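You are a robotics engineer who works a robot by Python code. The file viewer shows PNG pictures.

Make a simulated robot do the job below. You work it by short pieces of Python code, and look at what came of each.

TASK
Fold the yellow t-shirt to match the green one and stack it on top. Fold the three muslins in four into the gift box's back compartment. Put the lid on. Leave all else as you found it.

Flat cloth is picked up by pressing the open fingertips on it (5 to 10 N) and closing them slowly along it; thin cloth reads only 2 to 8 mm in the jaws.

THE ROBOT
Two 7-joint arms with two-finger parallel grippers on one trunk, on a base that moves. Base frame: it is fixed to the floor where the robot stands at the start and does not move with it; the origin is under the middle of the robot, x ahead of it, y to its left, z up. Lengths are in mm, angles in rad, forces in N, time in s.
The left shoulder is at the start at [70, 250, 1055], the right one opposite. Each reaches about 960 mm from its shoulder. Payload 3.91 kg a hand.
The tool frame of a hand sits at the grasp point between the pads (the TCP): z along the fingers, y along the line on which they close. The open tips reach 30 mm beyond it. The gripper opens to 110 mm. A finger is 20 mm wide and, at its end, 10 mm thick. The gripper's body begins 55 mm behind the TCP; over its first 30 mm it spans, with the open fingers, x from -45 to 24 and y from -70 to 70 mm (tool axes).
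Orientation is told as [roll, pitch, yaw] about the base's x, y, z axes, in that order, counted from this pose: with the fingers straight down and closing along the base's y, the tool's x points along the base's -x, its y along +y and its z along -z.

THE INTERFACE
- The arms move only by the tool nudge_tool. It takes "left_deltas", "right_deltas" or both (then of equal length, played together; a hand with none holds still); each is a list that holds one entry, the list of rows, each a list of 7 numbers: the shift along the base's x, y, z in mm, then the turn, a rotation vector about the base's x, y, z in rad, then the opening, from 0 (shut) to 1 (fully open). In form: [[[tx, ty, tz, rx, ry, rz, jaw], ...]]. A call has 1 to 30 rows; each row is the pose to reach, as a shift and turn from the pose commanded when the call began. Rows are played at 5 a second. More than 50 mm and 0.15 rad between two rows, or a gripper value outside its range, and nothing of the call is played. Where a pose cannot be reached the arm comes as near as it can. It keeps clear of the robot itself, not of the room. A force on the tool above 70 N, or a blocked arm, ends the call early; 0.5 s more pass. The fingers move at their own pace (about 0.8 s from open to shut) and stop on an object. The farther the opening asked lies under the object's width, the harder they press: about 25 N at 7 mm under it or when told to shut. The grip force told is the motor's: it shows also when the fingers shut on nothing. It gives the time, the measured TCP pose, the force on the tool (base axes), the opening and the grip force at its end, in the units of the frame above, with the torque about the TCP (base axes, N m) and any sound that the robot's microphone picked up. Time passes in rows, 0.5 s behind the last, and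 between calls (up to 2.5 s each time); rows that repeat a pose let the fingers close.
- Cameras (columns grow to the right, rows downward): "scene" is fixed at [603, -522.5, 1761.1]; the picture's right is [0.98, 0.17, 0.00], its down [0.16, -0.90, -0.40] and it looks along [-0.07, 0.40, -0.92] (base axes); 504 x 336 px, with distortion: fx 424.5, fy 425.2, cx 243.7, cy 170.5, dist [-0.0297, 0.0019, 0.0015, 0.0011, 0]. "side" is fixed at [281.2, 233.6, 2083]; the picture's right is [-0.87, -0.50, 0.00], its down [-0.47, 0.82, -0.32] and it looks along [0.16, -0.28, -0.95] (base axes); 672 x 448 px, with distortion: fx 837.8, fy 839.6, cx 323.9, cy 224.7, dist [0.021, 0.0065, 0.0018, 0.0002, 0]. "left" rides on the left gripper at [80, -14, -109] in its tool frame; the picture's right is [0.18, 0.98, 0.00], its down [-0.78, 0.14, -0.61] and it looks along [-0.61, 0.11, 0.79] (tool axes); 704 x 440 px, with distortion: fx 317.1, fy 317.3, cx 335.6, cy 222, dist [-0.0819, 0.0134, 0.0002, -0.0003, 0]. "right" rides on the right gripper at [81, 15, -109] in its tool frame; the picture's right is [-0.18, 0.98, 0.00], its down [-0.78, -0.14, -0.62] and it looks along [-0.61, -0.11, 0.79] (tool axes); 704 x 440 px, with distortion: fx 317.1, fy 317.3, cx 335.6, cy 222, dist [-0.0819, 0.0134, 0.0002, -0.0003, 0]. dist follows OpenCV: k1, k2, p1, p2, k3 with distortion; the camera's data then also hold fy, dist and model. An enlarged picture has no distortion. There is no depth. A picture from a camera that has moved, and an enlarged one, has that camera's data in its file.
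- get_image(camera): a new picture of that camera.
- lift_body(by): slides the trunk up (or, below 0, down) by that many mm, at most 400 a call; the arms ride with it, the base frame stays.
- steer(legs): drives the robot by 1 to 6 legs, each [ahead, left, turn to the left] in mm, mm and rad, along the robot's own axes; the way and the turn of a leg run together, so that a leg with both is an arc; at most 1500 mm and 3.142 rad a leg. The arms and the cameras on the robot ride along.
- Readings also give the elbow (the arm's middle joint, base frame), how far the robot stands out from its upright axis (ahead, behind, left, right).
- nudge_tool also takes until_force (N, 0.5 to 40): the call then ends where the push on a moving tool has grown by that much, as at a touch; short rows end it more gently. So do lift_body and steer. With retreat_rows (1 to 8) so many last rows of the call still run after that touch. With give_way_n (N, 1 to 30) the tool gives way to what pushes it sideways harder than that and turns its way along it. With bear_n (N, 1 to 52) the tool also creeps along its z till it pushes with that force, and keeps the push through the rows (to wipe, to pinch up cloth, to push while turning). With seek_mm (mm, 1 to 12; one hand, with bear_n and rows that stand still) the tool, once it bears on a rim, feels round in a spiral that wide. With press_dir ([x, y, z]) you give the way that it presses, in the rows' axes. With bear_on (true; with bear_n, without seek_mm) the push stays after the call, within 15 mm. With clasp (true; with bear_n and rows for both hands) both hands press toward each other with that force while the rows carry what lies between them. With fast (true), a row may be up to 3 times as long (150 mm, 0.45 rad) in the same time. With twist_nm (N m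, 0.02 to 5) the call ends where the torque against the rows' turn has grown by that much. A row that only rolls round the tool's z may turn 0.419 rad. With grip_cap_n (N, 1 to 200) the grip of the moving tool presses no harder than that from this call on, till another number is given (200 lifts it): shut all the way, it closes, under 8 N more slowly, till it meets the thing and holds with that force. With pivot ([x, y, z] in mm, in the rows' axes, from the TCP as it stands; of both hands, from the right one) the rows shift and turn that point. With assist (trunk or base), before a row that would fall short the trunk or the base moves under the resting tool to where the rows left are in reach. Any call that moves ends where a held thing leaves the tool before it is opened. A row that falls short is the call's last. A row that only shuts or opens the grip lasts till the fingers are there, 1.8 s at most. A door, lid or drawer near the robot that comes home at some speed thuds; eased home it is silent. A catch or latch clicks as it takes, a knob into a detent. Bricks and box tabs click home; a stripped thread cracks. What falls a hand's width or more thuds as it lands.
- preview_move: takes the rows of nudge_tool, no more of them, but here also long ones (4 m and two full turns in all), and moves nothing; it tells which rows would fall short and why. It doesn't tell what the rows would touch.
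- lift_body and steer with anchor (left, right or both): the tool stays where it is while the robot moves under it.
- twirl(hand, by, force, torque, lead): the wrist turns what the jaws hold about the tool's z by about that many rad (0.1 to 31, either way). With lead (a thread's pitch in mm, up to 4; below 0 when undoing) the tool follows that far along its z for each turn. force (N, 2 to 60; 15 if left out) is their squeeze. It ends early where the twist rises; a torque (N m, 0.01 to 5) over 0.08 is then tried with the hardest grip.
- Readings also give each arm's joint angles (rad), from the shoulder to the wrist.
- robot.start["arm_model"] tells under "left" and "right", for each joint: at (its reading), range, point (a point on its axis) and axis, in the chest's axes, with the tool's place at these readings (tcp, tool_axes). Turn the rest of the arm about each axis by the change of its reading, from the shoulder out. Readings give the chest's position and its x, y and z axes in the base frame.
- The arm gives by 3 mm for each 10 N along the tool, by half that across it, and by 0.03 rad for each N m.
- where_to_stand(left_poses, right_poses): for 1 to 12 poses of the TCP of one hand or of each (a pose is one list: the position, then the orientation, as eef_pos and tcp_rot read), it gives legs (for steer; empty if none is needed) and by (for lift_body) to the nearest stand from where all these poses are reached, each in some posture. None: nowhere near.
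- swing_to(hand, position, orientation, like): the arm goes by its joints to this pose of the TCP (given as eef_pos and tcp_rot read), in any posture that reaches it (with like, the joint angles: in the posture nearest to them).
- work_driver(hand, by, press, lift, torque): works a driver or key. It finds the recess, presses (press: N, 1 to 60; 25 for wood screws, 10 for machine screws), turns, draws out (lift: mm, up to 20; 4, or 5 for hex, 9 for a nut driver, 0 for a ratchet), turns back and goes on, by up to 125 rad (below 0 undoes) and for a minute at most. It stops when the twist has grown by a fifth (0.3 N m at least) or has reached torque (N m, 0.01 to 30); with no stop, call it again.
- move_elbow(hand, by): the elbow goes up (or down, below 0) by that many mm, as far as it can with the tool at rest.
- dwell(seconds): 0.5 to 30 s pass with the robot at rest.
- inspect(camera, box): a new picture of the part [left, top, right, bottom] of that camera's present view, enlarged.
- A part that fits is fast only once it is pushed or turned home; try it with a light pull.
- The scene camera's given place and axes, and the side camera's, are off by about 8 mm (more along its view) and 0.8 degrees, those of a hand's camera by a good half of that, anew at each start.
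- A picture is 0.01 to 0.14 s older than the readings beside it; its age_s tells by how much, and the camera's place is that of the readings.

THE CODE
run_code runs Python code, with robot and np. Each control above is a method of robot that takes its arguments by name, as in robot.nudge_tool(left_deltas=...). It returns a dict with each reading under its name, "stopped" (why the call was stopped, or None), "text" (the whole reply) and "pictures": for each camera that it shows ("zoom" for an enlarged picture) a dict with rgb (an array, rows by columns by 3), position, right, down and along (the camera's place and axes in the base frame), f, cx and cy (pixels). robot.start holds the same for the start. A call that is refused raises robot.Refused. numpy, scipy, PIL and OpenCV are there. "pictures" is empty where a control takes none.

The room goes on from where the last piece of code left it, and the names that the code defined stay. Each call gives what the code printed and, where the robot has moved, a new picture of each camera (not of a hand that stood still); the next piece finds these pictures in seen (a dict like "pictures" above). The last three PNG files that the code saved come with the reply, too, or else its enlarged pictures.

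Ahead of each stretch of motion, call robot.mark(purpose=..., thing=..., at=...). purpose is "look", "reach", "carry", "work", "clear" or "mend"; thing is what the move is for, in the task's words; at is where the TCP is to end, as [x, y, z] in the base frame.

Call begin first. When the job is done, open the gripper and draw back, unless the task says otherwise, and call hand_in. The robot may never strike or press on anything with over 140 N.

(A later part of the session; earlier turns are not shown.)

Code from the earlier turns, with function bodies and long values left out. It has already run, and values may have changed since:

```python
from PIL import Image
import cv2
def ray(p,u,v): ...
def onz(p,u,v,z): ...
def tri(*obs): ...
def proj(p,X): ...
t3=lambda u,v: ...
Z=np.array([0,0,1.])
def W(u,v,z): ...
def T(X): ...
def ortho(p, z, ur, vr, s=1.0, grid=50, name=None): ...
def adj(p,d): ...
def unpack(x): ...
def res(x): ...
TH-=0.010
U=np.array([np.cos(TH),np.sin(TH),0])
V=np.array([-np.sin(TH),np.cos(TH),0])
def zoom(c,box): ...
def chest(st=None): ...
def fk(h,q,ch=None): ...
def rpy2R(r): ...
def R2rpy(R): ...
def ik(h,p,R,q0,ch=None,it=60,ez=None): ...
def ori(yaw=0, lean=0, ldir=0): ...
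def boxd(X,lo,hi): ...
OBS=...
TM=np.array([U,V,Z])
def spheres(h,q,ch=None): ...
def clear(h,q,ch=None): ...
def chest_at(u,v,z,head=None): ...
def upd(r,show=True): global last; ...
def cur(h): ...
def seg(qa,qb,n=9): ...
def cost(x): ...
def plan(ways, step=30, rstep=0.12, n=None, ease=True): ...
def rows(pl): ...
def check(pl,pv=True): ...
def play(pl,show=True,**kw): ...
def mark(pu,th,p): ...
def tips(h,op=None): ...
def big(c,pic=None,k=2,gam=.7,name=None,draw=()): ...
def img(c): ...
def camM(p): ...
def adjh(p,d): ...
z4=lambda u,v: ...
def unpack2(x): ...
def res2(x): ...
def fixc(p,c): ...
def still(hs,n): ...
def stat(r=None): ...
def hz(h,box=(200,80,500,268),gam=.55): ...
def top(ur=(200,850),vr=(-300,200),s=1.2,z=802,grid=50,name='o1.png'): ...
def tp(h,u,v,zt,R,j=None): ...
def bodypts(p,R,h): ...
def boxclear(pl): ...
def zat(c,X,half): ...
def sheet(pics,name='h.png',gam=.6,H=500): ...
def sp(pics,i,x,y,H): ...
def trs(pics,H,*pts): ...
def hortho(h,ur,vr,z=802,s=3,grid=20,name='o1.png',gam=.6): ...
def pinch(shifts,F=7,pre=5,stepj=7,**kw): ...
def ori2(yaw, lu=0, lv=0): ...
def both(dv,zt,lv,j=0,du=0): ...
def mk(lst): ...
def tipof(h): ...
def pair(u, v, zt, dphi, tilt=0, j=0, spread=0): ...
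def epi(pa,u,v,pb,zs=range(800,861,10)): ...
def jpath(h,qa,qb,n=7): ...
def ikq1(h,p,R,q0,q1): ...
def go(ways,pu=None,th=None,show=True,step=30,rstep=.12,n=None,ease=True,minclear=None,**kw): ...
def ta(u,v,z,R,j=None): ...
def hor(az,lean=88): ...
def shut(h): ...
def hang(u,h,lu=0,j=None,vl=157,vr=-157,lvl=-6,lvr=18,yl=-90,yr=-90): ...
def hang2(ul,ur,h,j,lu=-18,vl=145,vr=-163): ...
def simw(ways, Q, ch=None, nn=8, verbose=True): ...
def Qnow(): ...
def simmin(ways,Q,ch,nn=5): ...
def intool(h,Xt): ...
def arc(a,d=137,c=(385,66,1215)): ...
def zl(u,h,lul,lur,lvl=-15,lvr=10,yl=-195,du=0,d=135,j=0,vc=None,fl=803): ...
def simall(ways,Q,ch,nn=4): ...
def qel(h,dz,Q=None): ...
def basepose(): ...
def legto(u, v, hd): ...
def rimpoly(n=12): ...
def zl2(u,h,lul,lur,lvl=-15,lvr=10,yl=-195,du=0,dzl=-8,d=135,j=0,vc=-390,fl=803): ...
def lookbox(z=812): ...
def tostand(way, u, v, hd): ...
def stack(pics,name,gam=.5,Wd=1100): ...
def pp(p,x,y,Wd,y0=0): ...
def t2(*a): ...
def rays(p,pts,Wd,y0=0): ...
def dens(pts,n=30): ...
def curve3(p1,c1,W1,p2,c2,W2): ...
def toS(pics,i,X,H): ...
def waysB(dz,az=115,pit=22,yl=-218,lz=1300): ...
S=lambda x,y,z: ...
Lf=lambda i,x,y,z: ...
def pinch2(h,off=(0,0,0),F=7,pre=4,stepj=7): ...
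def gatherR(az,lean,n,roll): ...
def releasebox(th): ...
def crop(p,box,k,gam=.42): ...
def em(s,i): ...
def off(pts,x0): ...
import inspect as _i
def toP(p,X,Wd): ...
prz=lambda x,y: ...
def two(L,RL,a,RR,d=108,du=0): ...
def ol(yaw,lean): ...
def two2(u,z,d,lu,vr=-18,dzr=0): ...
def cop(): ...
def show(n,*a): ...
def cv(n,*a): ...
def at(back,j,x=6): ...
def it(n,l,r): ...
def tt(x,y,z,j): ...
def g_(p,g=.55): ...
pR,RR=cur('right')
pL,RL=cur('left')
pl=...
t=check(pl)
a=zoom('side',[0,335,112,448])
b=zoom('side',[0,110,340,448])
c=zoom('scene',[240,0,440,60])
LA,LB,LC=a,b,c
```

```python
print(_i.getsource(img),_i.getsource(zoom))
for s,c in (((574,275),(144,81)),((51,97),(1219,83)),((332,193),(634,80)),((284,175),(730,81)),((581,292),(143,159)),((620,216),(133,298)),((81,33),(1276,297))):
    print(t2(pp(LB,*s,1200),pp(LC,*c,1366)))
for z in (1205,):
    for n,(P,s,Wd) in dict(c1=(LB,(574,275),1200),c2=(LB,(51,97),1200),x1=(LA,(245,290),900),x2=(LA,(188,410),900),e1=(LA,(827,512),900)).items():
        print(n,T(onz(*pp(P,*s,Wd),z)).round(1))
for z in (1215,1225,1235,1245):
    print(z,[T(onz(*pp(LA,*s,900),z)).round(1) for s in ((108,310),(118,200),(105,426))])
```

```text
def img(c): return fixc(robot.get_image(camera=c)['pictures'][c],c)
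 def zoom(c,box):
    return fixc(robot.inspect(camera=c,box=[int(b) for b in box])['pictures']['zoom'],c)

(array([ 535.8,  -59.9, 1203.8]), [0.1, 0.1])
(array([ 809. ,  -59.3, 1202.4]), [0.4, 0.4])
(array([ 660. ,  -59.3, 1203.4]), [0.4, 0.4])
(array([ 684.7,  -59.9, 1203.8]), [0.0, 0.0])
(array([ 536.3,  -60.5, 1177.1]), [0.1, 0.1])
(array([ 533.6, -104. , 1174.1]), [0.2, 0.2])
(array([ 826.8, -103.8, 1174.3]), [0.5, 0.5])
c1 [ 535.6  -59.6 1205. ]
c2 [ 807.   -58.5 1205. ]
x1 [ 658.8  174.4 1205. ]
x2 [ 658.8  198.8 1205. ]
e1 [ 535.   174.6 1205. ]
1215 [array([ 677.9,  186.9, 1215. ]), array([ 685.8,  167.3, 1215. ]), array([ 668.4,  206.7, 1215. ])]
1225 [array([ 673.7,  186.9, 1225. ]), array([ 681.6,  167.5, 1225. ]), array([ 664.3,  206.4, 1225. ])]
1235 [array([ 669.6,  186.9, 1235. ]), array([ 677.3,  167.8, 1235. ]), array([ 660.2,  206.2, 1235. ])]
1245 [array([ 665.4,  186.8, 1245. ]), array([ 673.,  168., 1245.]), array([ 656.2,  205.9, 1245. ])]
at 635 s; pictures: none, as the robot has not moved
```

```python
p=img('left');Image.fromarray(g_(p,.6)).save('o1.png')
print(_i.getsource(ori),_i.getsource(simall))
print(robot.start['arm_model']['left'].keys() if isinstance(robot.start['arm_model']['left'],dict) else robot.start['arm_model']['left'][0])
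LS=(-55,-210,0)
hovL=ta(655,180,1300,ori2(-90,6,0),70)
restR=ta(275,-630,935,ori2(45,18,18),42)
hL=tostand(hovL,*LS);hR=tostand(restR,*LS)
print(T(hL[0]),T(hR[0]))
w={'left':[ta(560,-310,1010,ori2(-165,10,-4),45),ta(470,-250,1190,ori2(-130,6,0),55),ta(490,-90,1295,ori2(-100,6,0),65),hL],
   'right':[ta(590,-490,975,ori2(92,0,8),42),ta(490,-620,975,ori2(80,6,12),42),ta(400,-760,955,ori2(66,12,16),42),hR]}
Q1=simw(w,Qnow())
```

```text
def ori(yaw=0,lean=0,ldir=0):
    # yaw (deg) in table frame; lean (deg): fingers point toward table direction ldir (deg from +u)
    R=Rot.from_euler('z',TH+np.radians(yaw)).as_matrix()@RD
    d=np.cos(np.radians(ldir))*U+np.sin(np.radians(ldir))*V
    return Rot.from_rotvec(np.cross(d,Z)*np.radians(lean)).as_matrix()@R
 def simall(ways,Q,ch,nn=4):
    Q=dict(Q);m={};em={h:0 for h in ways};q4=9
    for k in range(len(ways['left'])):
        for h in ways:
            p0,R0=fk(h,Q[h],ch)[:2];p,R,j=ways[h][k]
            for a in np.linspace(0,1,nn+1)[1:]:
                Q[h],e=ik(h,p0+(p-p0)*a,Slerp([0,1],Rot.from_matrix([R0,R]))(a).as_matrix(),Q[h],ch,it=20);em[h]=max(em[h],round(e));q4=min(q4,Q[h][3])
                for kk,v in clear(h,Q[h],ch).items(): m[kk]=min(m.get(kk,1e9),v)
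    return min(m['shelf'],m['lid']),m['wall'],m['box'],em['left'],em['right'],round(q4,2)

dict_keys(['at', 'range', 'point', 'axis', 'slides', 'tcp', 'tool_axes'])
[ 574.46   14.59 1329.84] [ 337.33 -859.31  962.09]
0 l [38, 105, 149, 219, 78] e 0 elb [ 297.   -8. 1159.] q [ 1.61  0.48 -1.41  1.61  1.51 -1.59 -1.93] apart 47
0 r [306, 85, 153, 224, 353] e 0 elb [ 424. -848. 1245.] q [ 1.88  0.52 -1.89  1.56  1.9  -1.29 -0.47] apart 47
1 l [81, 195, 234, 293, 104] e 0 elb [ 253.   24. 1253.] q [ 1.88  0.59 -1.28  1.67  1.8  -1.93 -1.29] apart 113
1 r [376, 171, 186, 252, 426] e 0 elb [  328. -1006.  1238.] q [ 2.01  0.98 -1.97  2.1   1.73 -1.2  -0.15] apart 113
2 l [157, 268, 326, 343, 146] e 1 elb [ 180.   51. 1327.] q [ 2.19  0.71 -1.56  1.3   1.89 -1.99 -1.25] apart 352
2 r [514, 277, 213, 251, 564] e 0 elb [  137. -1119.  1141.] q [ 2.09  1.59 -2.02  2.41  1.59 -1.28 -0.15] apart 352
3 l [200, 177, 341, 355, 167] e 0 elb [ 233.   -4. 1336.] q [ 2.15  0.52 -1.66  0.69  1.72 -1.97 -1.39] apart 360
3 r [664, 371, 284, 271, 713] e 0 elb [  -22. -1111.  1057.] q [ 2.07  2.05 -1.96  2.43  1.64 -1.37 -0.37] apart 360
at 635 s; pictures: o1.png
```

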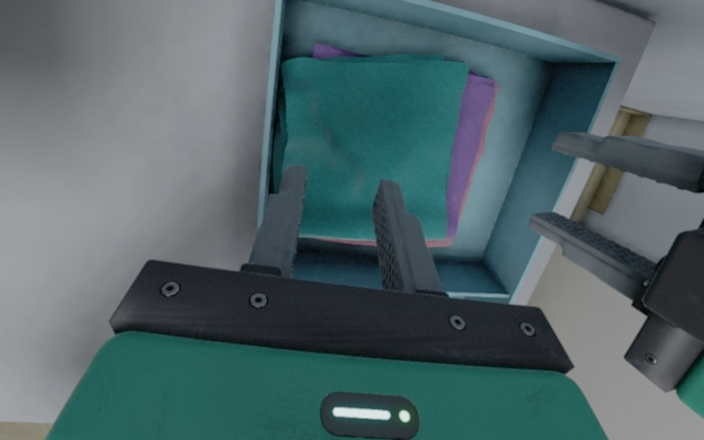

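```python
for s in ((622,135),(600,212),(612,170)): print(s,T(onz(p,*s,0)).round())
z_=zoom('left',[540,60,704,240]);Image.fromarray(g_(z_,.5)).save('o1.png')
restR=ta(490,-650,950,ori2(90,0,18),42);hR=tostand(restR,*LS);print(T(hR[0]))
w={'left':[ta(560,-310,1010,ori2(-165,10,-4),45),ta(475,-250,1190,ori2(-130,6,0),55),ta(495,-100,1295,ori2(-100,6,0),65),hL],
   'right':[ta(635,-500,960,ori2(98,0,9),42),ta(595,-620,960,ori2(99,0,13),42),ta(570,-740,955,ori2(100,0,16),42),hR]}
Q1=simw(w,Qnow())
ch=chest_at(-55,-210,1143)
LW=[ta(672,187,1207,ori(-90),41),ta(668,185,1250,ori(-90),41),ta(560,110,1258,ori(-105),41),ta(480,-80,1245,ori(-145),41),ta(505,-300,1180,ori(-177),41),ta(525,-382,1000,ori(-180),41),ta(525,-382,875,ori(-180),41)]
def lidpts(p,R,n=9):
    # lid surface points; long axis along tool x
    P=np.array([[x,y,z] for x in np.linspace(-247,247,2*n) for y in np.linspace(-136,136,n) for z in (33,62)])
    return p+P@R.T
def lidclear(p,R,Q,ch=None):
    X=lidpts(p,R);Xt=X@TM.T;o={k:int(boxd(Xt,*OBS[k]).min()) for k in('shelf','wall','box')}
    for h in Q:
        S=spheres(h,Q[h],ch);S=S[:18] if h=='left' else S
        o[h]=int((np.linalg.norm(X[:,None]-S[None,:,:3],axis=2)-S[None,:,3]).min())
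    return o
Q=dict(Q1)
for way in LW:
    Q=simw({'left':[way]},Q,ch);print('   lid',lidclear(way[0],way[1],Q,ch))
print(T(fk('right',Q['right'],ch)[2][3]).round())
```

```text
(622, 135) [  728. -1655.     0.]
(600, 212) [  382. -1739.     0.]
(612, 170) [  579. -1689.     0.]
[ 561.52 -840.05  978.53]
0 l [38, 105, 149, 219, 78] e 0 elb [ 297.   -8. 1159.] q [ 1.61  0.48 -1.41  1.61  1.51 -1.59 -1.93] apart 50
0 r [308, 80, 151, 222, 355] e 0 elb [ 431. -840. 1226.] q [ 1.82  0.5  -1.88  1.41  1.9  -1.29 -0.69] apart 50
1 l [80, 195, 234, 293, 104] e 0 elb [ 255.   22. 1253.] q [ 1.88  0.58 -1.28  1.65  1.79 -1.93 -1.3 ] apart 142
1 r [382, 117, 173, 239, 433] e 0 elb [ 371. -962. 1216.] q [ 1.85  0.84 -1.89  1.68  1.88 -1.26 -0.78] apart 142
2 l [156, 263, 326, 343, 146] e 1 elb [ 187.   46. 1327.] q [ 2.18  0.69 -1.54  1.29  1.88 -1.99 -1.24] apart 360
2 r [506, 155, 207, 244, 557] e 0 elb [  293. -1046.  1192.] q [ 1.87  1.14 -1.9   1.77  1.89 -1.3  -1.  ] apart 360
3 l [200, 177, 341, 355, 167] e 0 elb [ 233.   -4. 1335.] q [ 2.14  0.52 -1.65  0.69  1.72 -1.98 -1.39] apart 360
3 r [626, 178, 283, 275, 676] e 0 elb [  248. -1077.  1177.] q [ 1.87  1.28 -1.9   1.68  1.95 -1.4  -1.22] apart 360
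0 l [113, 75, 410, 325, 79] e 0 elb [ 332.  243. 1291.] q [ 2.02  0.58 -1.67  0.78  1.74 -1.94 -1.35] apart 360
   lid {'shelf': 0, 'wall': 12, 'box': 359, 'left': 104, 'right': 583}
0 l [119, 76, 410, 326, 85] e 2 elb [ 333.  221. 1316.] q [ 2.08  0.51 -1.7   0.67  1.76 -1.99 -1.41] apart 360
   lid {'shelf': 40, 'wall': 16, 'box': 395, 'left': 92, 'right': 582}
0 l [155, 92, 410, 327, 123] e 1 elb [ 277.  291. 1322.] q [ 2.18  0.72 -1.67  1.29  1.94 -1.99 -1.21] apart 360
   lid {'shelf': 48, 'wall': 64, 'box': 365, 'left': 85, 'right': 439}
0 l [152, 198, 410, 327, 121] e 0 elb [ 316.  227. 1338.] q [ 2.15  0.53 -1.52  1.56  2.09 -1.9  -1.4 ] apart 360
   lid {'shelf': 35, 'wall': 59, 'box': 342, 'left': 110, 'right': 284}
0 l [128, 205, 393, 326, 112] e 0 elb [ 380.   38. 1316.] q [ 2.01  0.04 -1.5   1.25  1.97 -1.78 -1.82] apart 313
   lid {'shelf': 44, 'wall': 61, 'box': 277, 'left': 132, 'right': 167}
0 l [45, 185, 213, 284, 49] e 0 elb [ 404.  -32. 1223.] q [ 1.78 -0.14 -1.66  1.17  1.81 -1.55 -1.85] apart 186
   lid {'shelf': 209, 'wall': 47, 'box': 97, 'left': 173, 'right': 130}
0 l [30, 185, 88, 159, 43] e 0 elb [ 411.  -35. 1157.] q [ 1.62 -0.14 -1.77  1.18  1.69 -1.39 -1.83] apart 181
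   lid {'shelf': 314, 'wall': 47, 'box': 0, 'left': 173, 'right': 210}
[ 147. -836. 1176.]
at 635 s; pictures: o1.png
```

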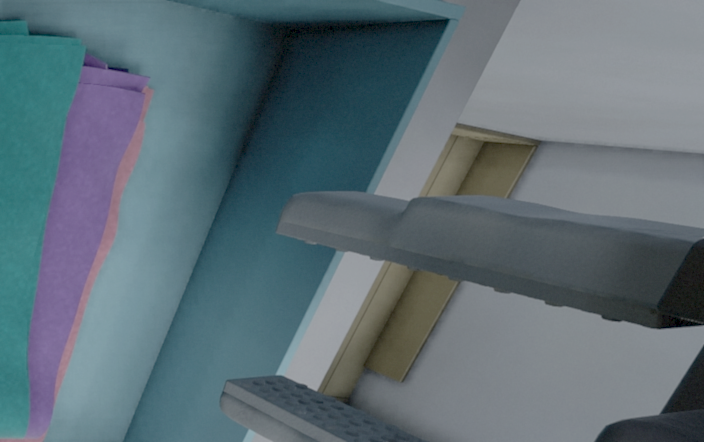

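```python
LS=(-55,-235,0)
hovL=ta(660,183,1290,ori2(-90,5,0),70);hL=tostand(hovL,*LS);hR=tostand(restR,*LS);print(T(hL[0]),T(hR[0]))
w={'left':[ta(560,-312,1010,ori2(-165,10,-4),45),ta(475,-250,1190,ori2(-130,6,0),55),ta(495,-95,1285,ori2(-100,6,0),65),hL],
   'right':[ta(635,-500,960,ori2(98,0,9),42),ta(595,-610,960,ori2(99,0,13),42),ta(572,-720,955,ori2(100,0,16),42),hR]}
pl=plan(w,step=38,rstep=.13);t=check(pl)
tips=np.array([T(p+30*R[:,2]) for p,R,j in pl['left']]);print(tips.round()[::2])
Q=simw(w,Qnow(),verbose=False);ch=chest_at(-55,-235,1143)
LW=[ta(672,187,1207,ori(-90),41),ta(662,185,1240,ori(-90),41),ta(560,110,1255,ori(-105),41),ta(480,-80,1245,ori(-145),41),ta(505,-300,1180,ori(-177),41),ta(525,-382,1000,ori(-180),41),ta(525,-382,875,ori(-180),41)]
for way in LW:
    Q=simw({'left':[way]},Q,ch)
```

```text
[ 575.01   43.12 1319.89] [ 557.16 -815.43  978.53]
 chk left 20 rows {'shelf': 39, 'wall': 105, 'box': 146, 'table': 217, 'lid': 79} err 2.5 q [ 2.13  0.52 -1.67  0.6   1.7  -1.98 -1.48]
 chk right 20 rows {'shelf': 309, 'wall': 78, 'box': 150, 'table': 221, 'lid': 356} err 0.0 q [ 1.87  1.26 -1.9   1.72  1.94 -1.38 -1.16]
 arms apart 49
 pv: every row is in reach
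[[ 640. -303.  947.]
 [ 582. -311.  987.]
 [ 539. -309. 1040.]
 [ 501. -290. 1107.]
 [ 477. -262. 1171.]
 [ 477. -222. 1221.]
 [ 484. -157. 1265.]
 [ 496.  -90. 1285.]
 [ 524.  -29. 1289.]
 [ 566.   30. 1290.]]
0 l [113, 75, 395, 325, 79] e 0 elb [ 330.  223. 1289.] q [ 2.01  0.59 -1.67  0.74  1.71 -1.94 -1.41] apart 360
0 l [118, 77, 395, 326, 84] e 1 elb [ 326.  215. 1307.] q [ 2.07  0.57 -1.68  0.71  1.73 -1.99 -1.42] apart 360
0 l [148, 98, 395, 327, 114] e 1 elb [ 268.  277. 1319.] q [ 2.19  0.75 -1.69  1.28  1.93 -1.99 -1.26] apart 360
0 l [152, 198, 395, 327, 120] e 0 elb [ 305.  220. 1336.] q [ 2.16  0.58 -1.55  1.58  2.09 -1.9  -1.44] apart 360
0 l [128, 205, 383, 326, 114] e 0 elb [ 378.   38. 1318.] q [ 2.02  0.1  -1.52  1.31  1.99 -1.77 -1.83] apart 313
0 l [45, 185, 213, 284, 46] e 0 elb [ 407.  -31. 1228.] q [ 1.79 -0.07 -1.67  1.24  1.81 -1.54 -1.84] apart 186
0 l [27, 185, 88, 159, 39] e 0 elb [ 415.  -35. 1162.] q [ 1.63 -0.08 -1.79  1.26  1.7  -1.38 -1.82] apart 181
at 635 s; pictures: scene, side
```

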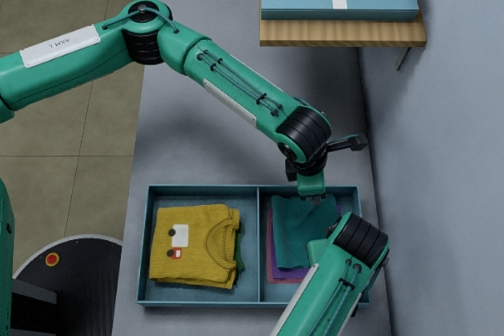

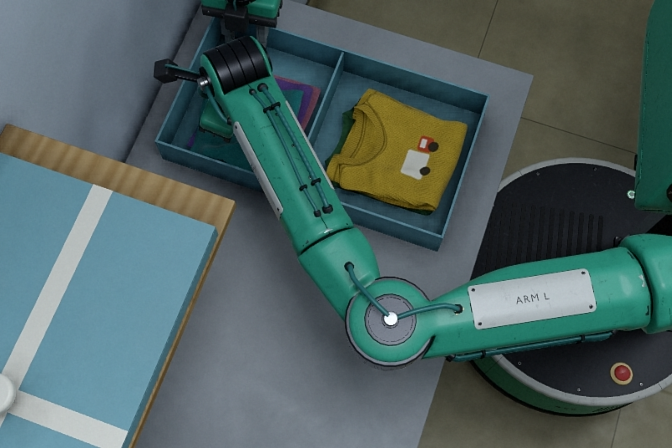

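```python
c0,h0=basepose();print(c0,h0)
Qn=Qnow()
for dz in (0,20,40,60,80,100,120):
    ch=chest_at(c0[0],c0[1],1144+dz,TH+np.radians(h0));print(dz,clear('left',Qn['left'],ch),T(fk('left',Qn['left'],ch)[0]).round())
DZ=110;LS=(-55,-290,0)
ch1=chest_at(c0[0],c0[1],1144+DZ,TH+np.radians(h0))
hL=tostand(hovL,*LS);hR=tostand(restR,*LS);print(T(hL[0]),T(hR[0]))
w={'left':[ta(570,-305,1125,ori2(-160,10,-4),45),ta(505,-235,1245,ori2(-130,6,0),55),ta(515,-80,1292,ori2(-100,6,0),65),hL],
   'right':[ta(635,-500,1035,ori2(98,0,9),42),ta(595,-600,1010,ori2(99,0,13),42),ta(565,-690,975,ori2(100,0,16),42),hR]}
Q=simw(w,Qn,ch1);ch=chest_at(*LS[:2],1144+DZ)
for way in LW:
    Q=simw({'left':[way]},Q,ch);print('   lid',lidclear(way[0],way[1],Q,ch))
```

```text
[ -53.51 -492.77 1143.7 ] 10.04923477725861
0 {'shelf': 28, 'wall': 88, 'box': 142, 'table': 212, 'lid': 69} [ 652. -294.  972.]
20 {'shelf': 27, 'wall': 88, 'box': 162, 'table': 232, 'lid': 65} [ 652. -294.  992.]
40 {'shelf': 27, 'wall': 88, 'box': 182, 'table': 252, 'lid': 63} [ 652. -294. 1012.]
60 {'shelf': 31, 'wall': 88, 'box': 202, 'table': 272, 'lid': 63} [ 652. -294. 1032.]
80 {'shelf': 39, 'wall': 88, 'box': 222, 'table': 292, 'lid': 63} [ 652. -294. 1052.]
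100 {'shelf': 51, 'wall': 88, 'box': 241, 'table': 312, 'lid': 66} [ 652. -294. 1072.]
120 {'shelf': 64, 'wall': 88, 'box': 261, 'table': 332, 'lid': 72} [ 652. -294. 1092.]
[ 565.41   97.28 1319.89] [ 547.56 -761.28  978.53]
0 l [65, 98, 261, 331, 74] e 0 elb [ 305.   -5. 1272.] q [ 1.61  0.47 -1.4   1.6   1.51 -1.6  -1.85] apart 51
0 r [290, 73, 245, 316, 338] e 0 elb [ 439. -841. 1322.] q [ 1.78  0.52 -1.9   1.45  1.86 -1.23 -0.68] apart 51
1 l [124, 185, 342, 402, 125] e 0 elb [ 264.   34. 1333.] q [ 1.79  0.6  -1.32  1.66  1.71 -1.86 -1.35] apart 149
1 r [370, 117, 239, 289, 419] e 0 elb [ 390. -948. 1306.] q [ 1.77  0.81 -1.93  1.7   1.81 -1.15 -0.74] apart 149
2 l [179, 243, 406, 433, 162] e 0 elb [ 205.   84. 1342.] q [ 1.86  0.79 -1.32  1.48  1.69 -1.95 -1.19] apart 352
2 r [477, 156, 240, 273, 526] e 0 elb [  330. -1021.  1282.] q [ 1.74  1.06 -1.97  1.81  1.78 -1.09 -0.91] apart 352
3 l [192, 184, 416, 441, 159] e 0 elb [ 214.   74. 1351.] q [ 1.88  0.75 -1.4   0.92  1.51 -1.93 -1.4 ] apart 360
3 r [571, 184, 257, 270, 621] e 0 elb [  291. -1052.  1268.] q [ 1.7   1.18 -1.98  1.79  1.84 -1.11 -1.08] apart 360
0 l [113, 75, 442, 415, 79] e 0 elb [ 320.  219. 1317.] q [ 1.77  0.75 -1.43  0.89  1.51 -1.87 -1.42] apart 360
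   lid {'shelf': 0, 'wall': 12, 'box': 359, 'left': 120, 'right': 589}
0 l [118, 77, 442, 416, 84] e 0 elb [ 316.  219. 1332.] q [ 1.82  0.75 -1.42  0.9   1.52 -1.93 -1.42] apart 360
   lid {'shelf': 30, 'wall': 21, 'box': 386, 'left': 109, 'right': 595}
0 l [148, 98, 442, 419, 114] e 0 elb [ 263.  272. 1323.] q [ 1.83  0.93 -1.37  1.45  1.69 -1.99 -1.27] apart 360
   lid {'shelf': 45, 'wall': 64, 'box': 362, 'left': 90, 'right': 493}
0 l [152, 198, 442, 419, 120] e 0 elb [ 314.  222. 1329.] q [ 1.8   0.75 -1.31  1.81  1.85 -1.93 -1.41] apart 360
   lid {'shelf': 35, 'wall': 59, 'box': 342, 'left': 104, 'right': 323}
0 l [112, 205, 393, 409, 91] e 0 elb [ 406.   46. 1314.] q [ 1.71  0.26 -1.38  1.58  1.71 -1.8  -1.74] apart 315
   lid {'shelf': 44, 'wall': 61, 'box': 277, 'left': 132, 'right': 203}
0 l [35, 185, 213, 284, 36] e 0 elb [ 418.  -27. 1222.] q [ 1.49  0.08 -1.55  1.41  1.49 -1.57 -1.81] apart 188
   lid {'shelf': 209, 'wall': 47, 'box': 97, 'left': 173, 'right': 131}
0 l [28, 185, 88, 159, 36] e 0 elb [ 407.  -36. 1157.] q [ 1.33  0.05 -1.66  1.32  1.36 -1.41 -1.85] apart 184
   lid {'shelf': 314, 'wall': 47, 'box': 0, 'left': 173, 'right': 212}
at 635 s; pictures: none, as the robot has not moved
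```

```python
mark('reach','lid',hovL[0])
r=upd(robot.lift_body(by=DZ))
hL=tostand(hovL,*LS);hR=tostand(restR,*LS)
w['left'][-1]=hL;w['right'][-1]=hR
pl=plan(w,step=38,rstep=.13);t=check(pl)
if 'every' in t and not r['stopped']:
    play(pl)
```

```text
L uvz [ 648.6 -296.3 1076.9] z [ 0.24 -0.1  -0.97] x [0.97 0.01 0.24] F [ 0.9  0.3 -0.6] op 36.5 g 0.1 
   q [ 1.52  0.39 -1.47  1.32  1.41 -1.4  -2.38] elb [ 315.  -39. 1238.] [61, 94, 249, 319, 75]
R uvz [ 675.5 -435.3 1072.7] z [-0.    0.1  -0.99] x [ 0.14 -0.99 -0.1 ] F [-0.2  0.   0.1] op 40.3 g 0.1 
   q [ 1.75  0.27 -1.89  1.12  1.9  -1.33 -0.74] elb [ 448. -748. 1318.] [283, 75, 258, 329, 331]
chest [ -53. -492. 1253.] t 636.5
 chk left 19 rows {'shelf': 68, 'wall': 104, 'box': 256, 'table': 327, 'lid': 79} err 0.0 q [ 1.89  0.73 -1.42  0.87  1.5  -1.92 -1.43]
 chk right 19 rows {'shelf': 293, 'wall': 77, 'box': 240, 'table': 270, 'lid': 341} err 0.0 q [ 1.7   1.16 -1.98  1.77  1.85 -1.11 -1.08]
 arms apart 51
 pv: every row is in reach
L uvz [ 566.5   97.4 1320.4] z [ 0.08  0.02 -1.  ] x [-0.17  0.98  0.  ] F [ 0.6  0.5 -0.7] op 68.4 g 0.1 
   q [ 1.98  0.73 -1.61  0.87  1.64 -1.86 -1.43] elb [ 202.   64. 1376.] [195, 188, 422, 447, 161]
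R uvz [ 548.9 -761.4  978. ] z [-0.05  0.31 -0.95] x [ 0.17 -0.93 -0.31] F [-0.4  0.1  0.3] op 40.3 g 0.1 
   q [ 1.7   1.17 -1.98  1.77  1.85 -1.11 -1.09] elb [  286. -1054.  1267.] [631, 197, 284, 274, 681]
chest [ -54. -493. 1252.] t 641.4
at 641 s; pictures: scene, right, left, side
```

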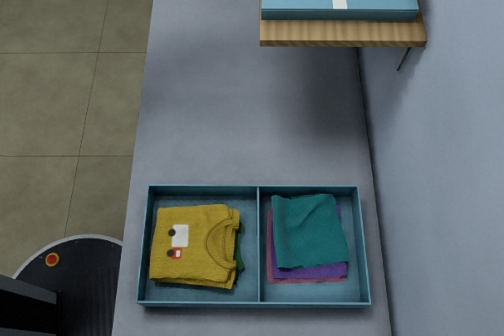

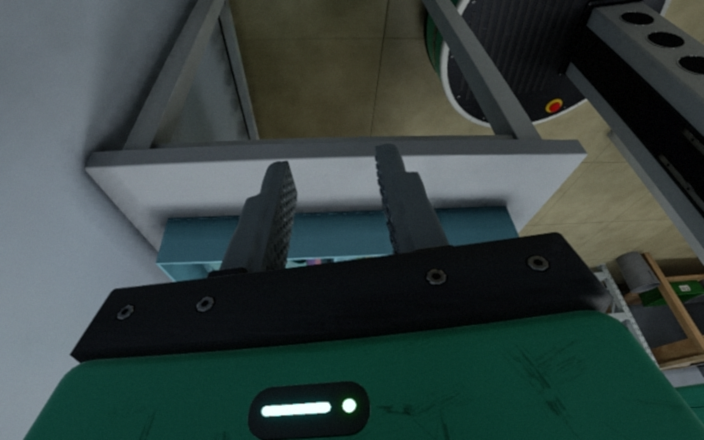

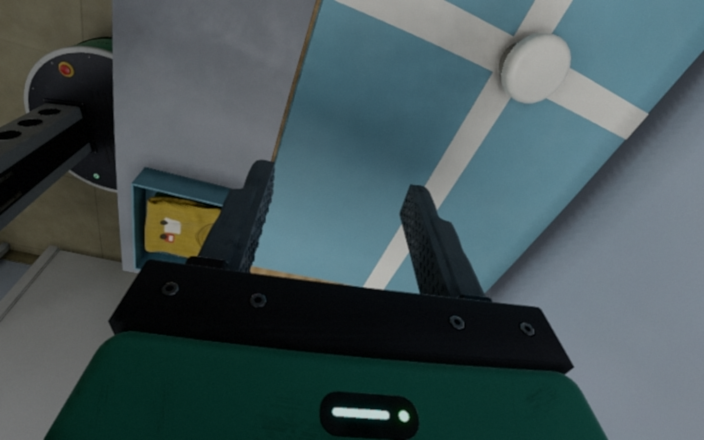

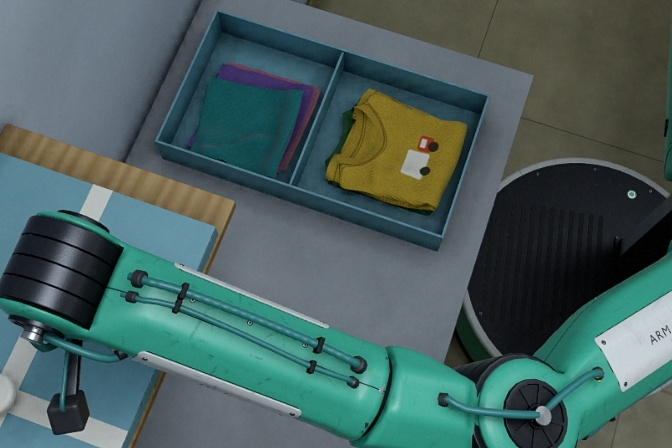

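```python
top((270,790),(-530,-230),1.8,z=835,grid=50,name='o1.png')
BC=[(286,-252),(764,-252),(764,-512),(286,-512)]
BZ={c:[zat(c,W(u,v,860),42 if c=='scene' else 56) for u,v in BC] for c in('scene','side')}
sheet(BZ['scene'],H=330,gam=.7,name='o2.png');sheet(BZ['side'],H=330,gam=.7,name='o3.png')
KN0=zoom('left',[470,10,610,120]);PL0=img('left')
print([p['rgb'].shape for p in BZ['scene']+BZ['side']])
```

```text
[(332, 504, 3), (332, 504, 3), (332, 504, 3), (332, 504, 3), (448, 672, 3), (448, 672, 3), (448, 672, 3), (448, 672, 3)]
at 641 s; pictures: o1.png, o2.png, o3.png
```

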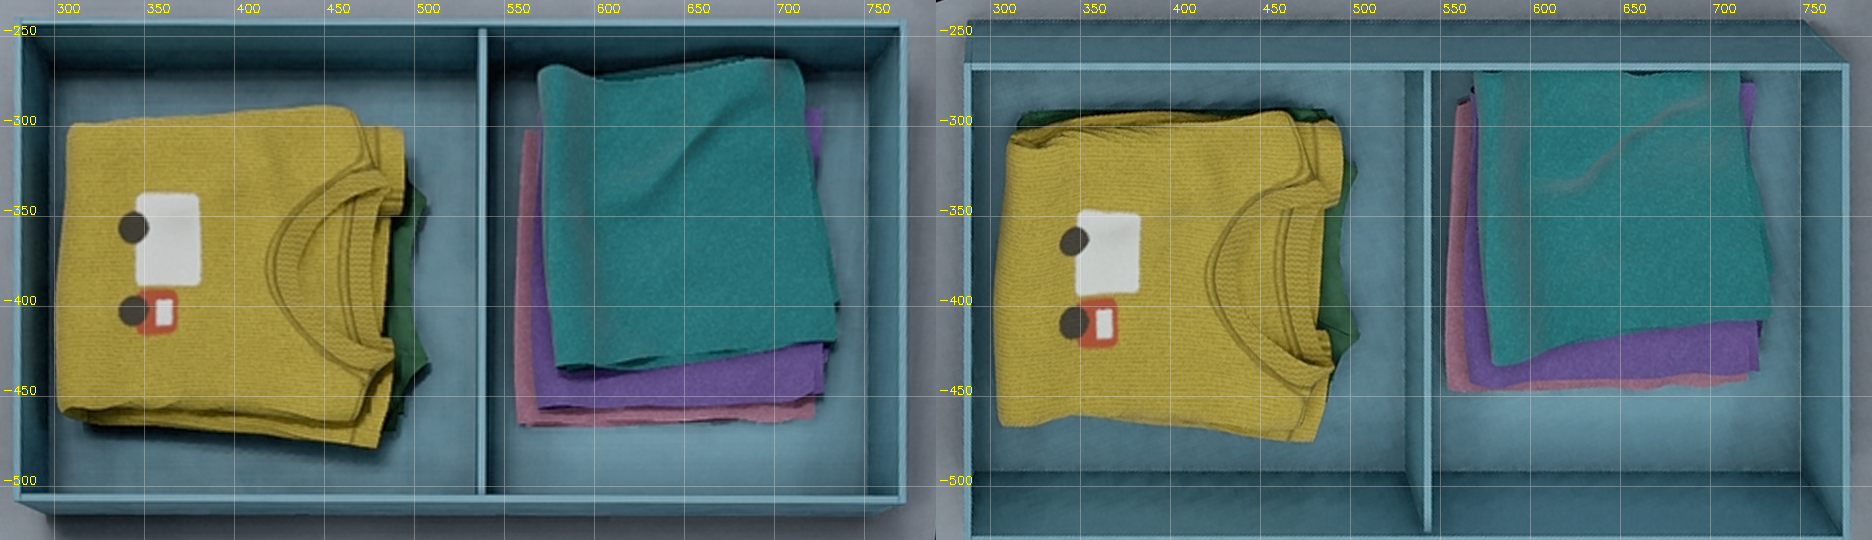

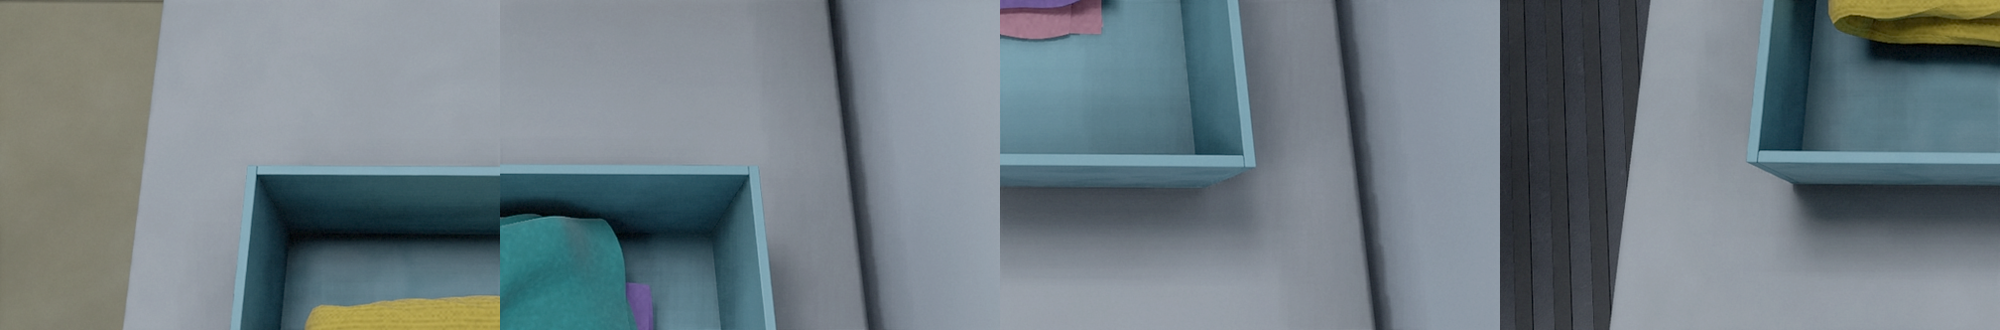

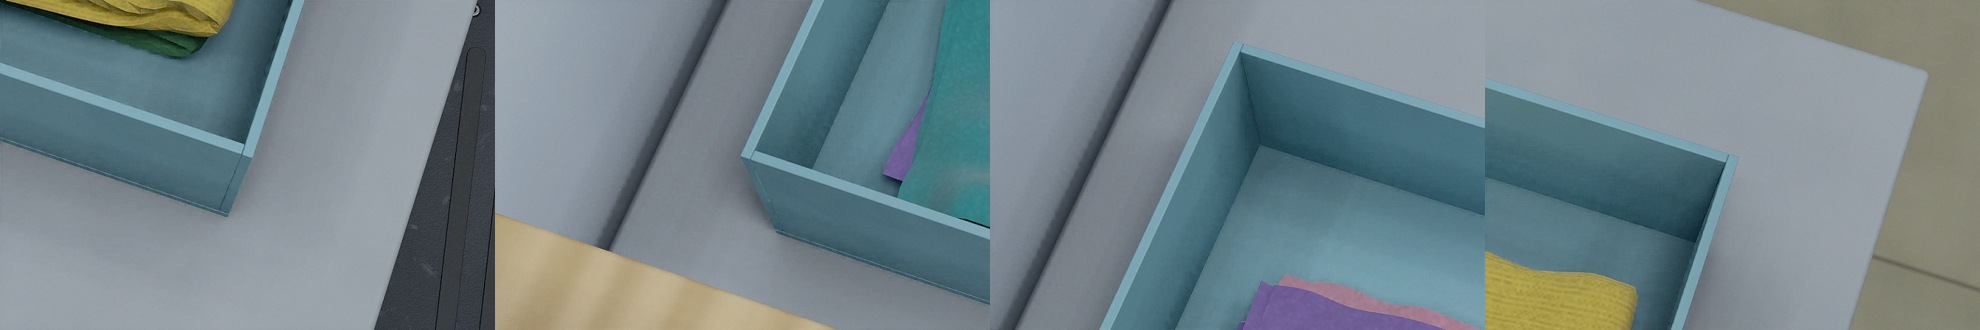

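```python
from PIL import ImageDraw
def crops(rows_,name='o1.png',r=24,s=9,gam=.8):
    out=[]
    for row in rows_:
        o=[]
        for p,(x,y) in row:
            x=int(round(x));y=int(round(y));im=cv2.copyMakeBorder(p['rgb'],r,r,r,r,cv2.BORDER_CONSTANT)[y:y+2*r,x:x+2*r].astype(float)
            lo,hi=np.percentile(im,[.5,99.5]);im=np.clip((im-lo)/(hi-lo+1e-6),0,1)**gam*235+10
            I=Image.fromarray(cv2.resize(im.astype('uint8'),None,fx=s,fy=s,interpolation=cv2.INTER_CUBIC));d=ImageDraw.Draw(I)
            for k in range(x-r,x+r):
                if k%5==0:
                    X=(k-(x-r)+.5)*s;d.line([X,0,X,8],fill=(255,255,0));d.text((X+2,8),str(k),fill=(255,255,0))
                    for m in range(y-r,y+r):
                        if m%5==0: Y=(m-(y-r)+.5)*s;d.ellipse([X-1,Y-1,X+1,Y+1],fill=(255,60,60))
            for k in range(y-r,y+r):
                if k%5==0: Y=(k-(y-r)+.5)*s;d.line([0,Y,8,Y],fill=(255,255,0));d.text((10,Y-5),str(k),fill=(255,255,0))
            o.append(np.array(I))
        out.append(np.hstack(o))
    Image.fromarray(np.vstack(out)).save(name)
crops([[(p,proj(p,W(u,v,869))[0]) for p,(u,v) in zip(BZ[c],BC)] for c in('scene','side')])
Image.fromarray(g_(KN0,.8)).save('o2.png')
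```

```text
at 641 s; pictures: o1.png, o2.png
```

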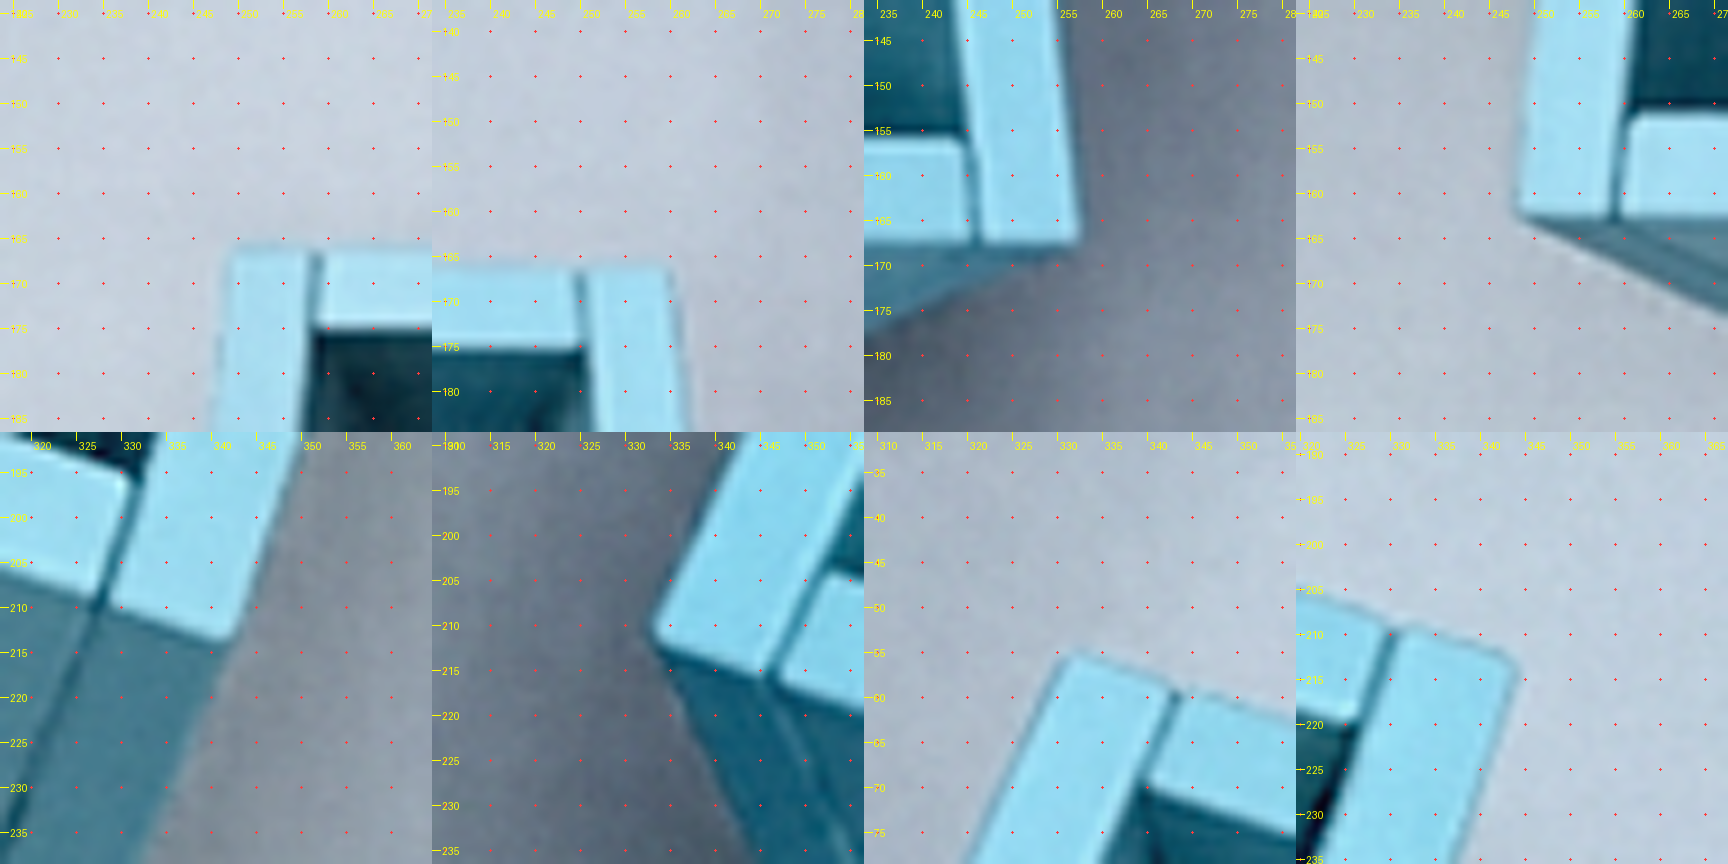

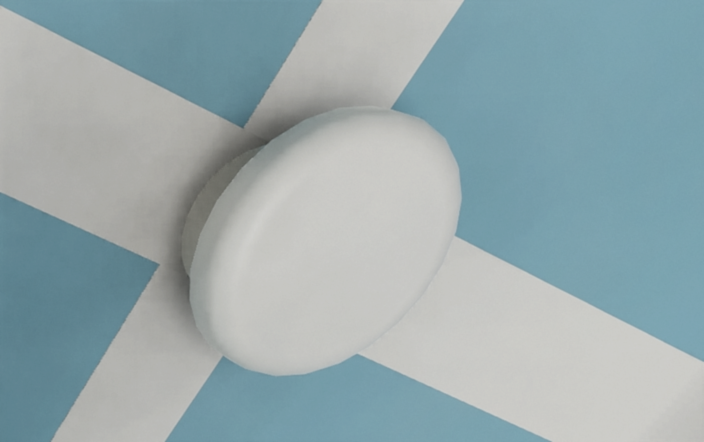

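```python
BP={'scene':[(248.7,165.8),(260.3,166.0),(257.8,167.8),(247.7,162.7)],'side':[(342.3,214.3),(332.2,212.0),(331.2,54.2),(344.7,213.0)]}
BX=[]
for i in range(4):
    X,e=t2((BZ['scene'][i],*BP['scene'][i]),(BZ['side'][i],*BP['side'][i]));BX.append(X);print(X,e)
BX=np.array(BX);BCEN=BX.mean(0)
d=(BX[1]-BX[0]+BX[2]-BX[3])/2;e=(BX[0]-BX[3]+BX[1]-BX[2])/2
print('centre',BCEN,'size',np.linalg.norm(d),np.linalg.norm(e),'ang',np.degrees(np.arctan2(d[1],d[0])),np.degrees(np.arctan2(-e[0],e[1])))
for s in ((243,128),(159,265)): print('cross',T(onz(KN0,*s,1203.5)).round(1))
for s in ((265,143),(215,172),(190,210),(182,245),(190,278)): print('stem foot',T(onz(KN0,*s,1203.5)).round(1))
for z in (1216,1220,1224,1228):
    P=np.array([T(onz(KN0,*s,z))[:2] for s in ((365,106),(430,125),(461,190),(440,270),(370,345),(280,376),(210,345),(190,295),(215,205),(285,130))])
    A=np.c_[2*P,np.ones(len(P))];x=np.linalg.lstsq(A,(P**2).sum(1),rcond=None)[0];rr=np.linalg.norm(P-x[:2],axis=1);print(z,x[:2].round(1),rr.round(1))
```

```text
[ 285.9 -252.7  867.7] [0.2, 0.2]
[ 765.2 -253.1  866.7] [0.1, 0.1]
[ 764.6 -512.8  868. ] [0.4, 0.4]
[ 285.8 -511.8  869.2] [0.2, 0.2]
centre [ 525.38 -382.6   867.9 ] size 479.051774341772 259.4040140398756 ang -0.08372198541685562 -0.0773072885901735
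cross [ 665.4  197.6 1203.5]
cross [ 665.5  173.  1203.5]
stem foot [ 671.2  197.1 1203.5]
stem foot [ 665.2  190.  1203.5]
stem foot [ 664.9  183.1 1203.5]
stem foot [ 667.5  177.5 1203.5]
stem foot [ 673.1  173.2 1203.5]
1216 [686.3 185.8] [23.  22.8 24.3 25.4 24.6 23.  23.1 24.5 25.3 24.8]
1220 [683.3 185.6] [22.6 22.4 23.8 24.9 24.1 22.6 22.7 24.  24.8 24.4]
1224 [680.3 185.4] [22.1 22.  23.4 24.4 23.6 22.2 22.2 23.6 24.3 23.9]
1228 [677.2 185.2] [21.7 21.5 22.9 24.  23.2 21.7 21.8 23.1 23.8 23.4]
at 641 s; pictures: none, as the robot has not moved
```

```python
mark('reach','lid',hovL[0])
r=upd(robot.steer(legs=[legto(*LS)]))
PL1=img('left')
hortho('left',(520,830),(40,330),1203.5,2.6,20,name='o1.png',gam=.8)
```

```text
L uvz [ 660.3  181.8 1320.3] z [ 0.08  0.   -1.  ] x [0. 1. 0.] F [ 1.  -0.1 -1.2] op 68.4 g 0.1 
   q [ 1.98  0.73 -1.61  0.87  1.64 -1.86 -1.43] elb [ 296.  213. 1376.] [194, 98, 443, 427, 160]
R uvz [ 492.1 -659.9  978.7] z [ 0.    0.31 -0.95] x [ 0.   -0.95 -0.31] F [-0.4  0.2  0.2] op 40.3 g 0.1 
   q [ 1.7   1.17 -1.98  1.78  1.85 -1.11 -1.08] elb [ 184. -901. 1268.] [539, 259, 217, 240, 590]
chest [ -55. -290. 1252.] t 643.6
at 644 s; pictures: scene, right, left, side, o1.png
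```

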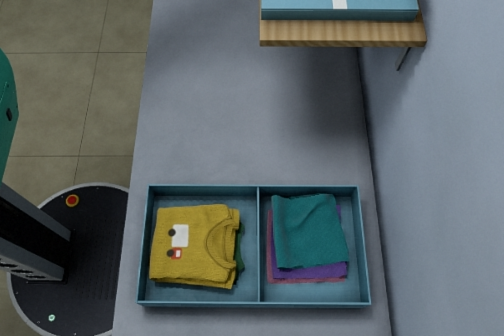

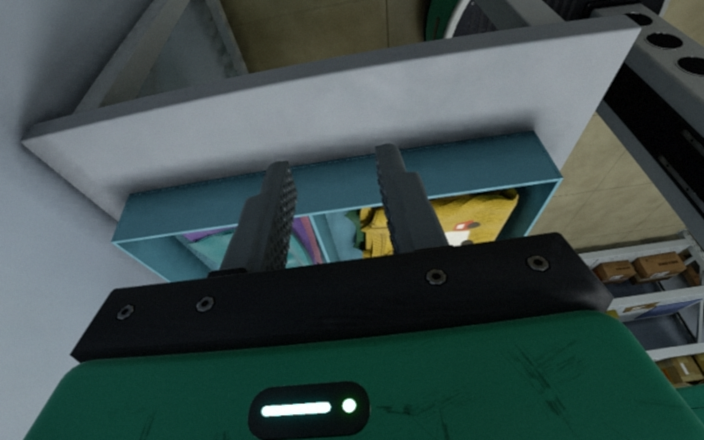

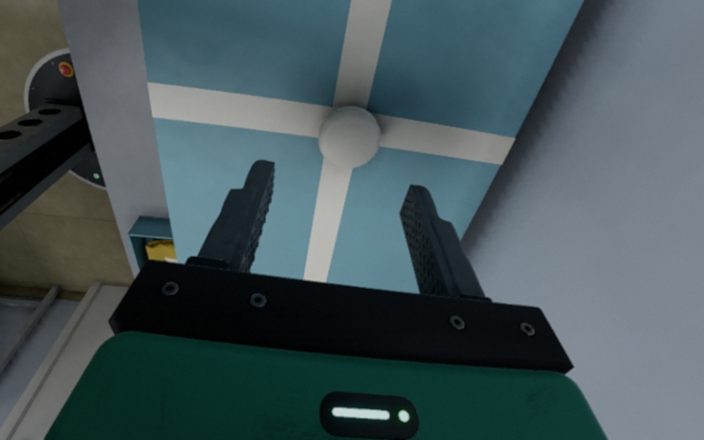

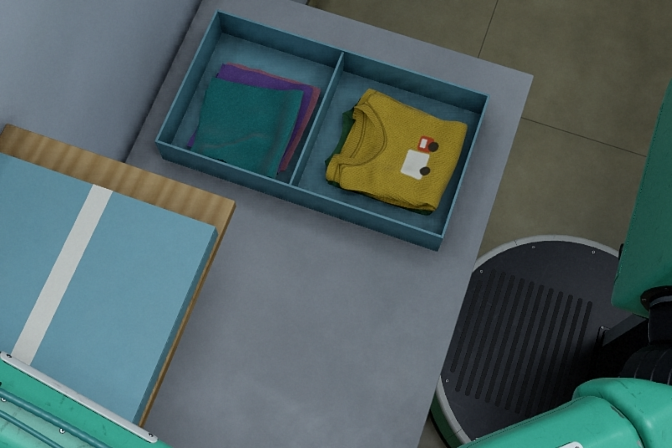

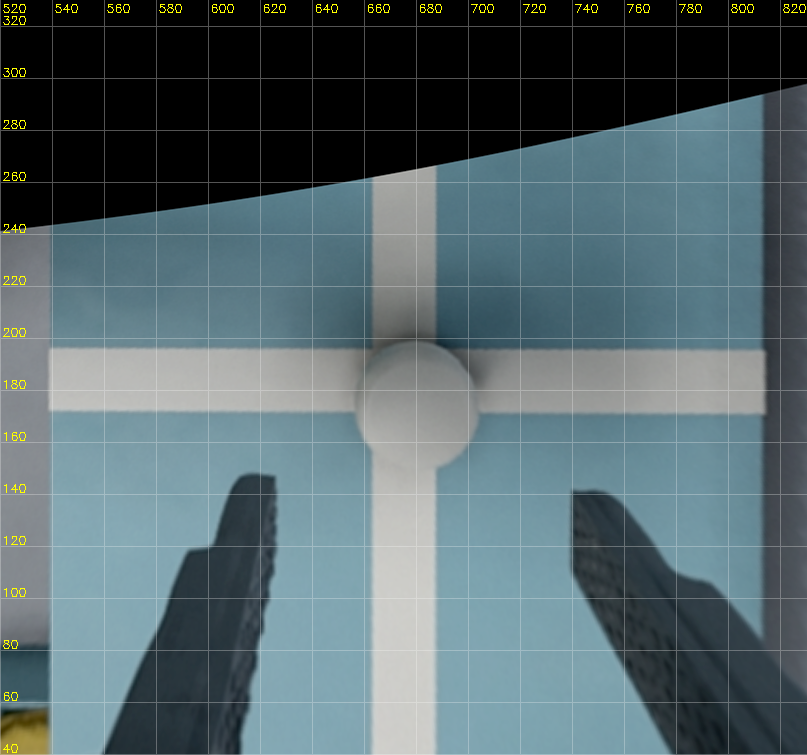

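```python
g=ta(675,185,1210,ori(-90),58)
pl=plan({'left':[ta(673,185,1250,ori2(-90,1,0),62),g]},step=22)
t=check(pl)
if 'every' in t:
    mark('reach','lid',g[0]);r=play(pl)
    hortho('left',(600,750),(120,240),1226,5,10,name='o1.png',gam=.8)
```

```text
chk left 5 rows {'shelf': 116, 'wall': 73, 'box': 443, 'table': 422, 'lid': 82} err 0.0 q [ 1.86  0.71 -1.64  0.82  1.65 -1.81 -1.46]
 arms apart 359
 pv: every row is in reach
L uvz [ 675.5  184.4 1239.4] z [-0.  0. -1.] x [0. 1. 0.] F [0.8 0.2 0. ] op 58.1 g 0.1 
   q [ 1.85  0.72 -1.6   0.84  1.62 -1.82 -1.45] elb [ 312.  209. 1338.] [119, 76, 443, 421, 85]
R uvz [ 492.2 -660.8  978.5] z [ 0.    0.31 -0.95] x [ 0.   -0.95 -0.31] F [-0.6  0.3  0. ] op 40.3 g 0.0 
   q [ 1.71  1.17 -1.98  1.78  1.85 -1.11 -1.08] elb [ 182. -902. 1268.] [540, 258, 218, 240, 590]
chest [ -54. -291. 1252.] t 645.2
at 645 s; pictures: scene, left, side, o1.png
```

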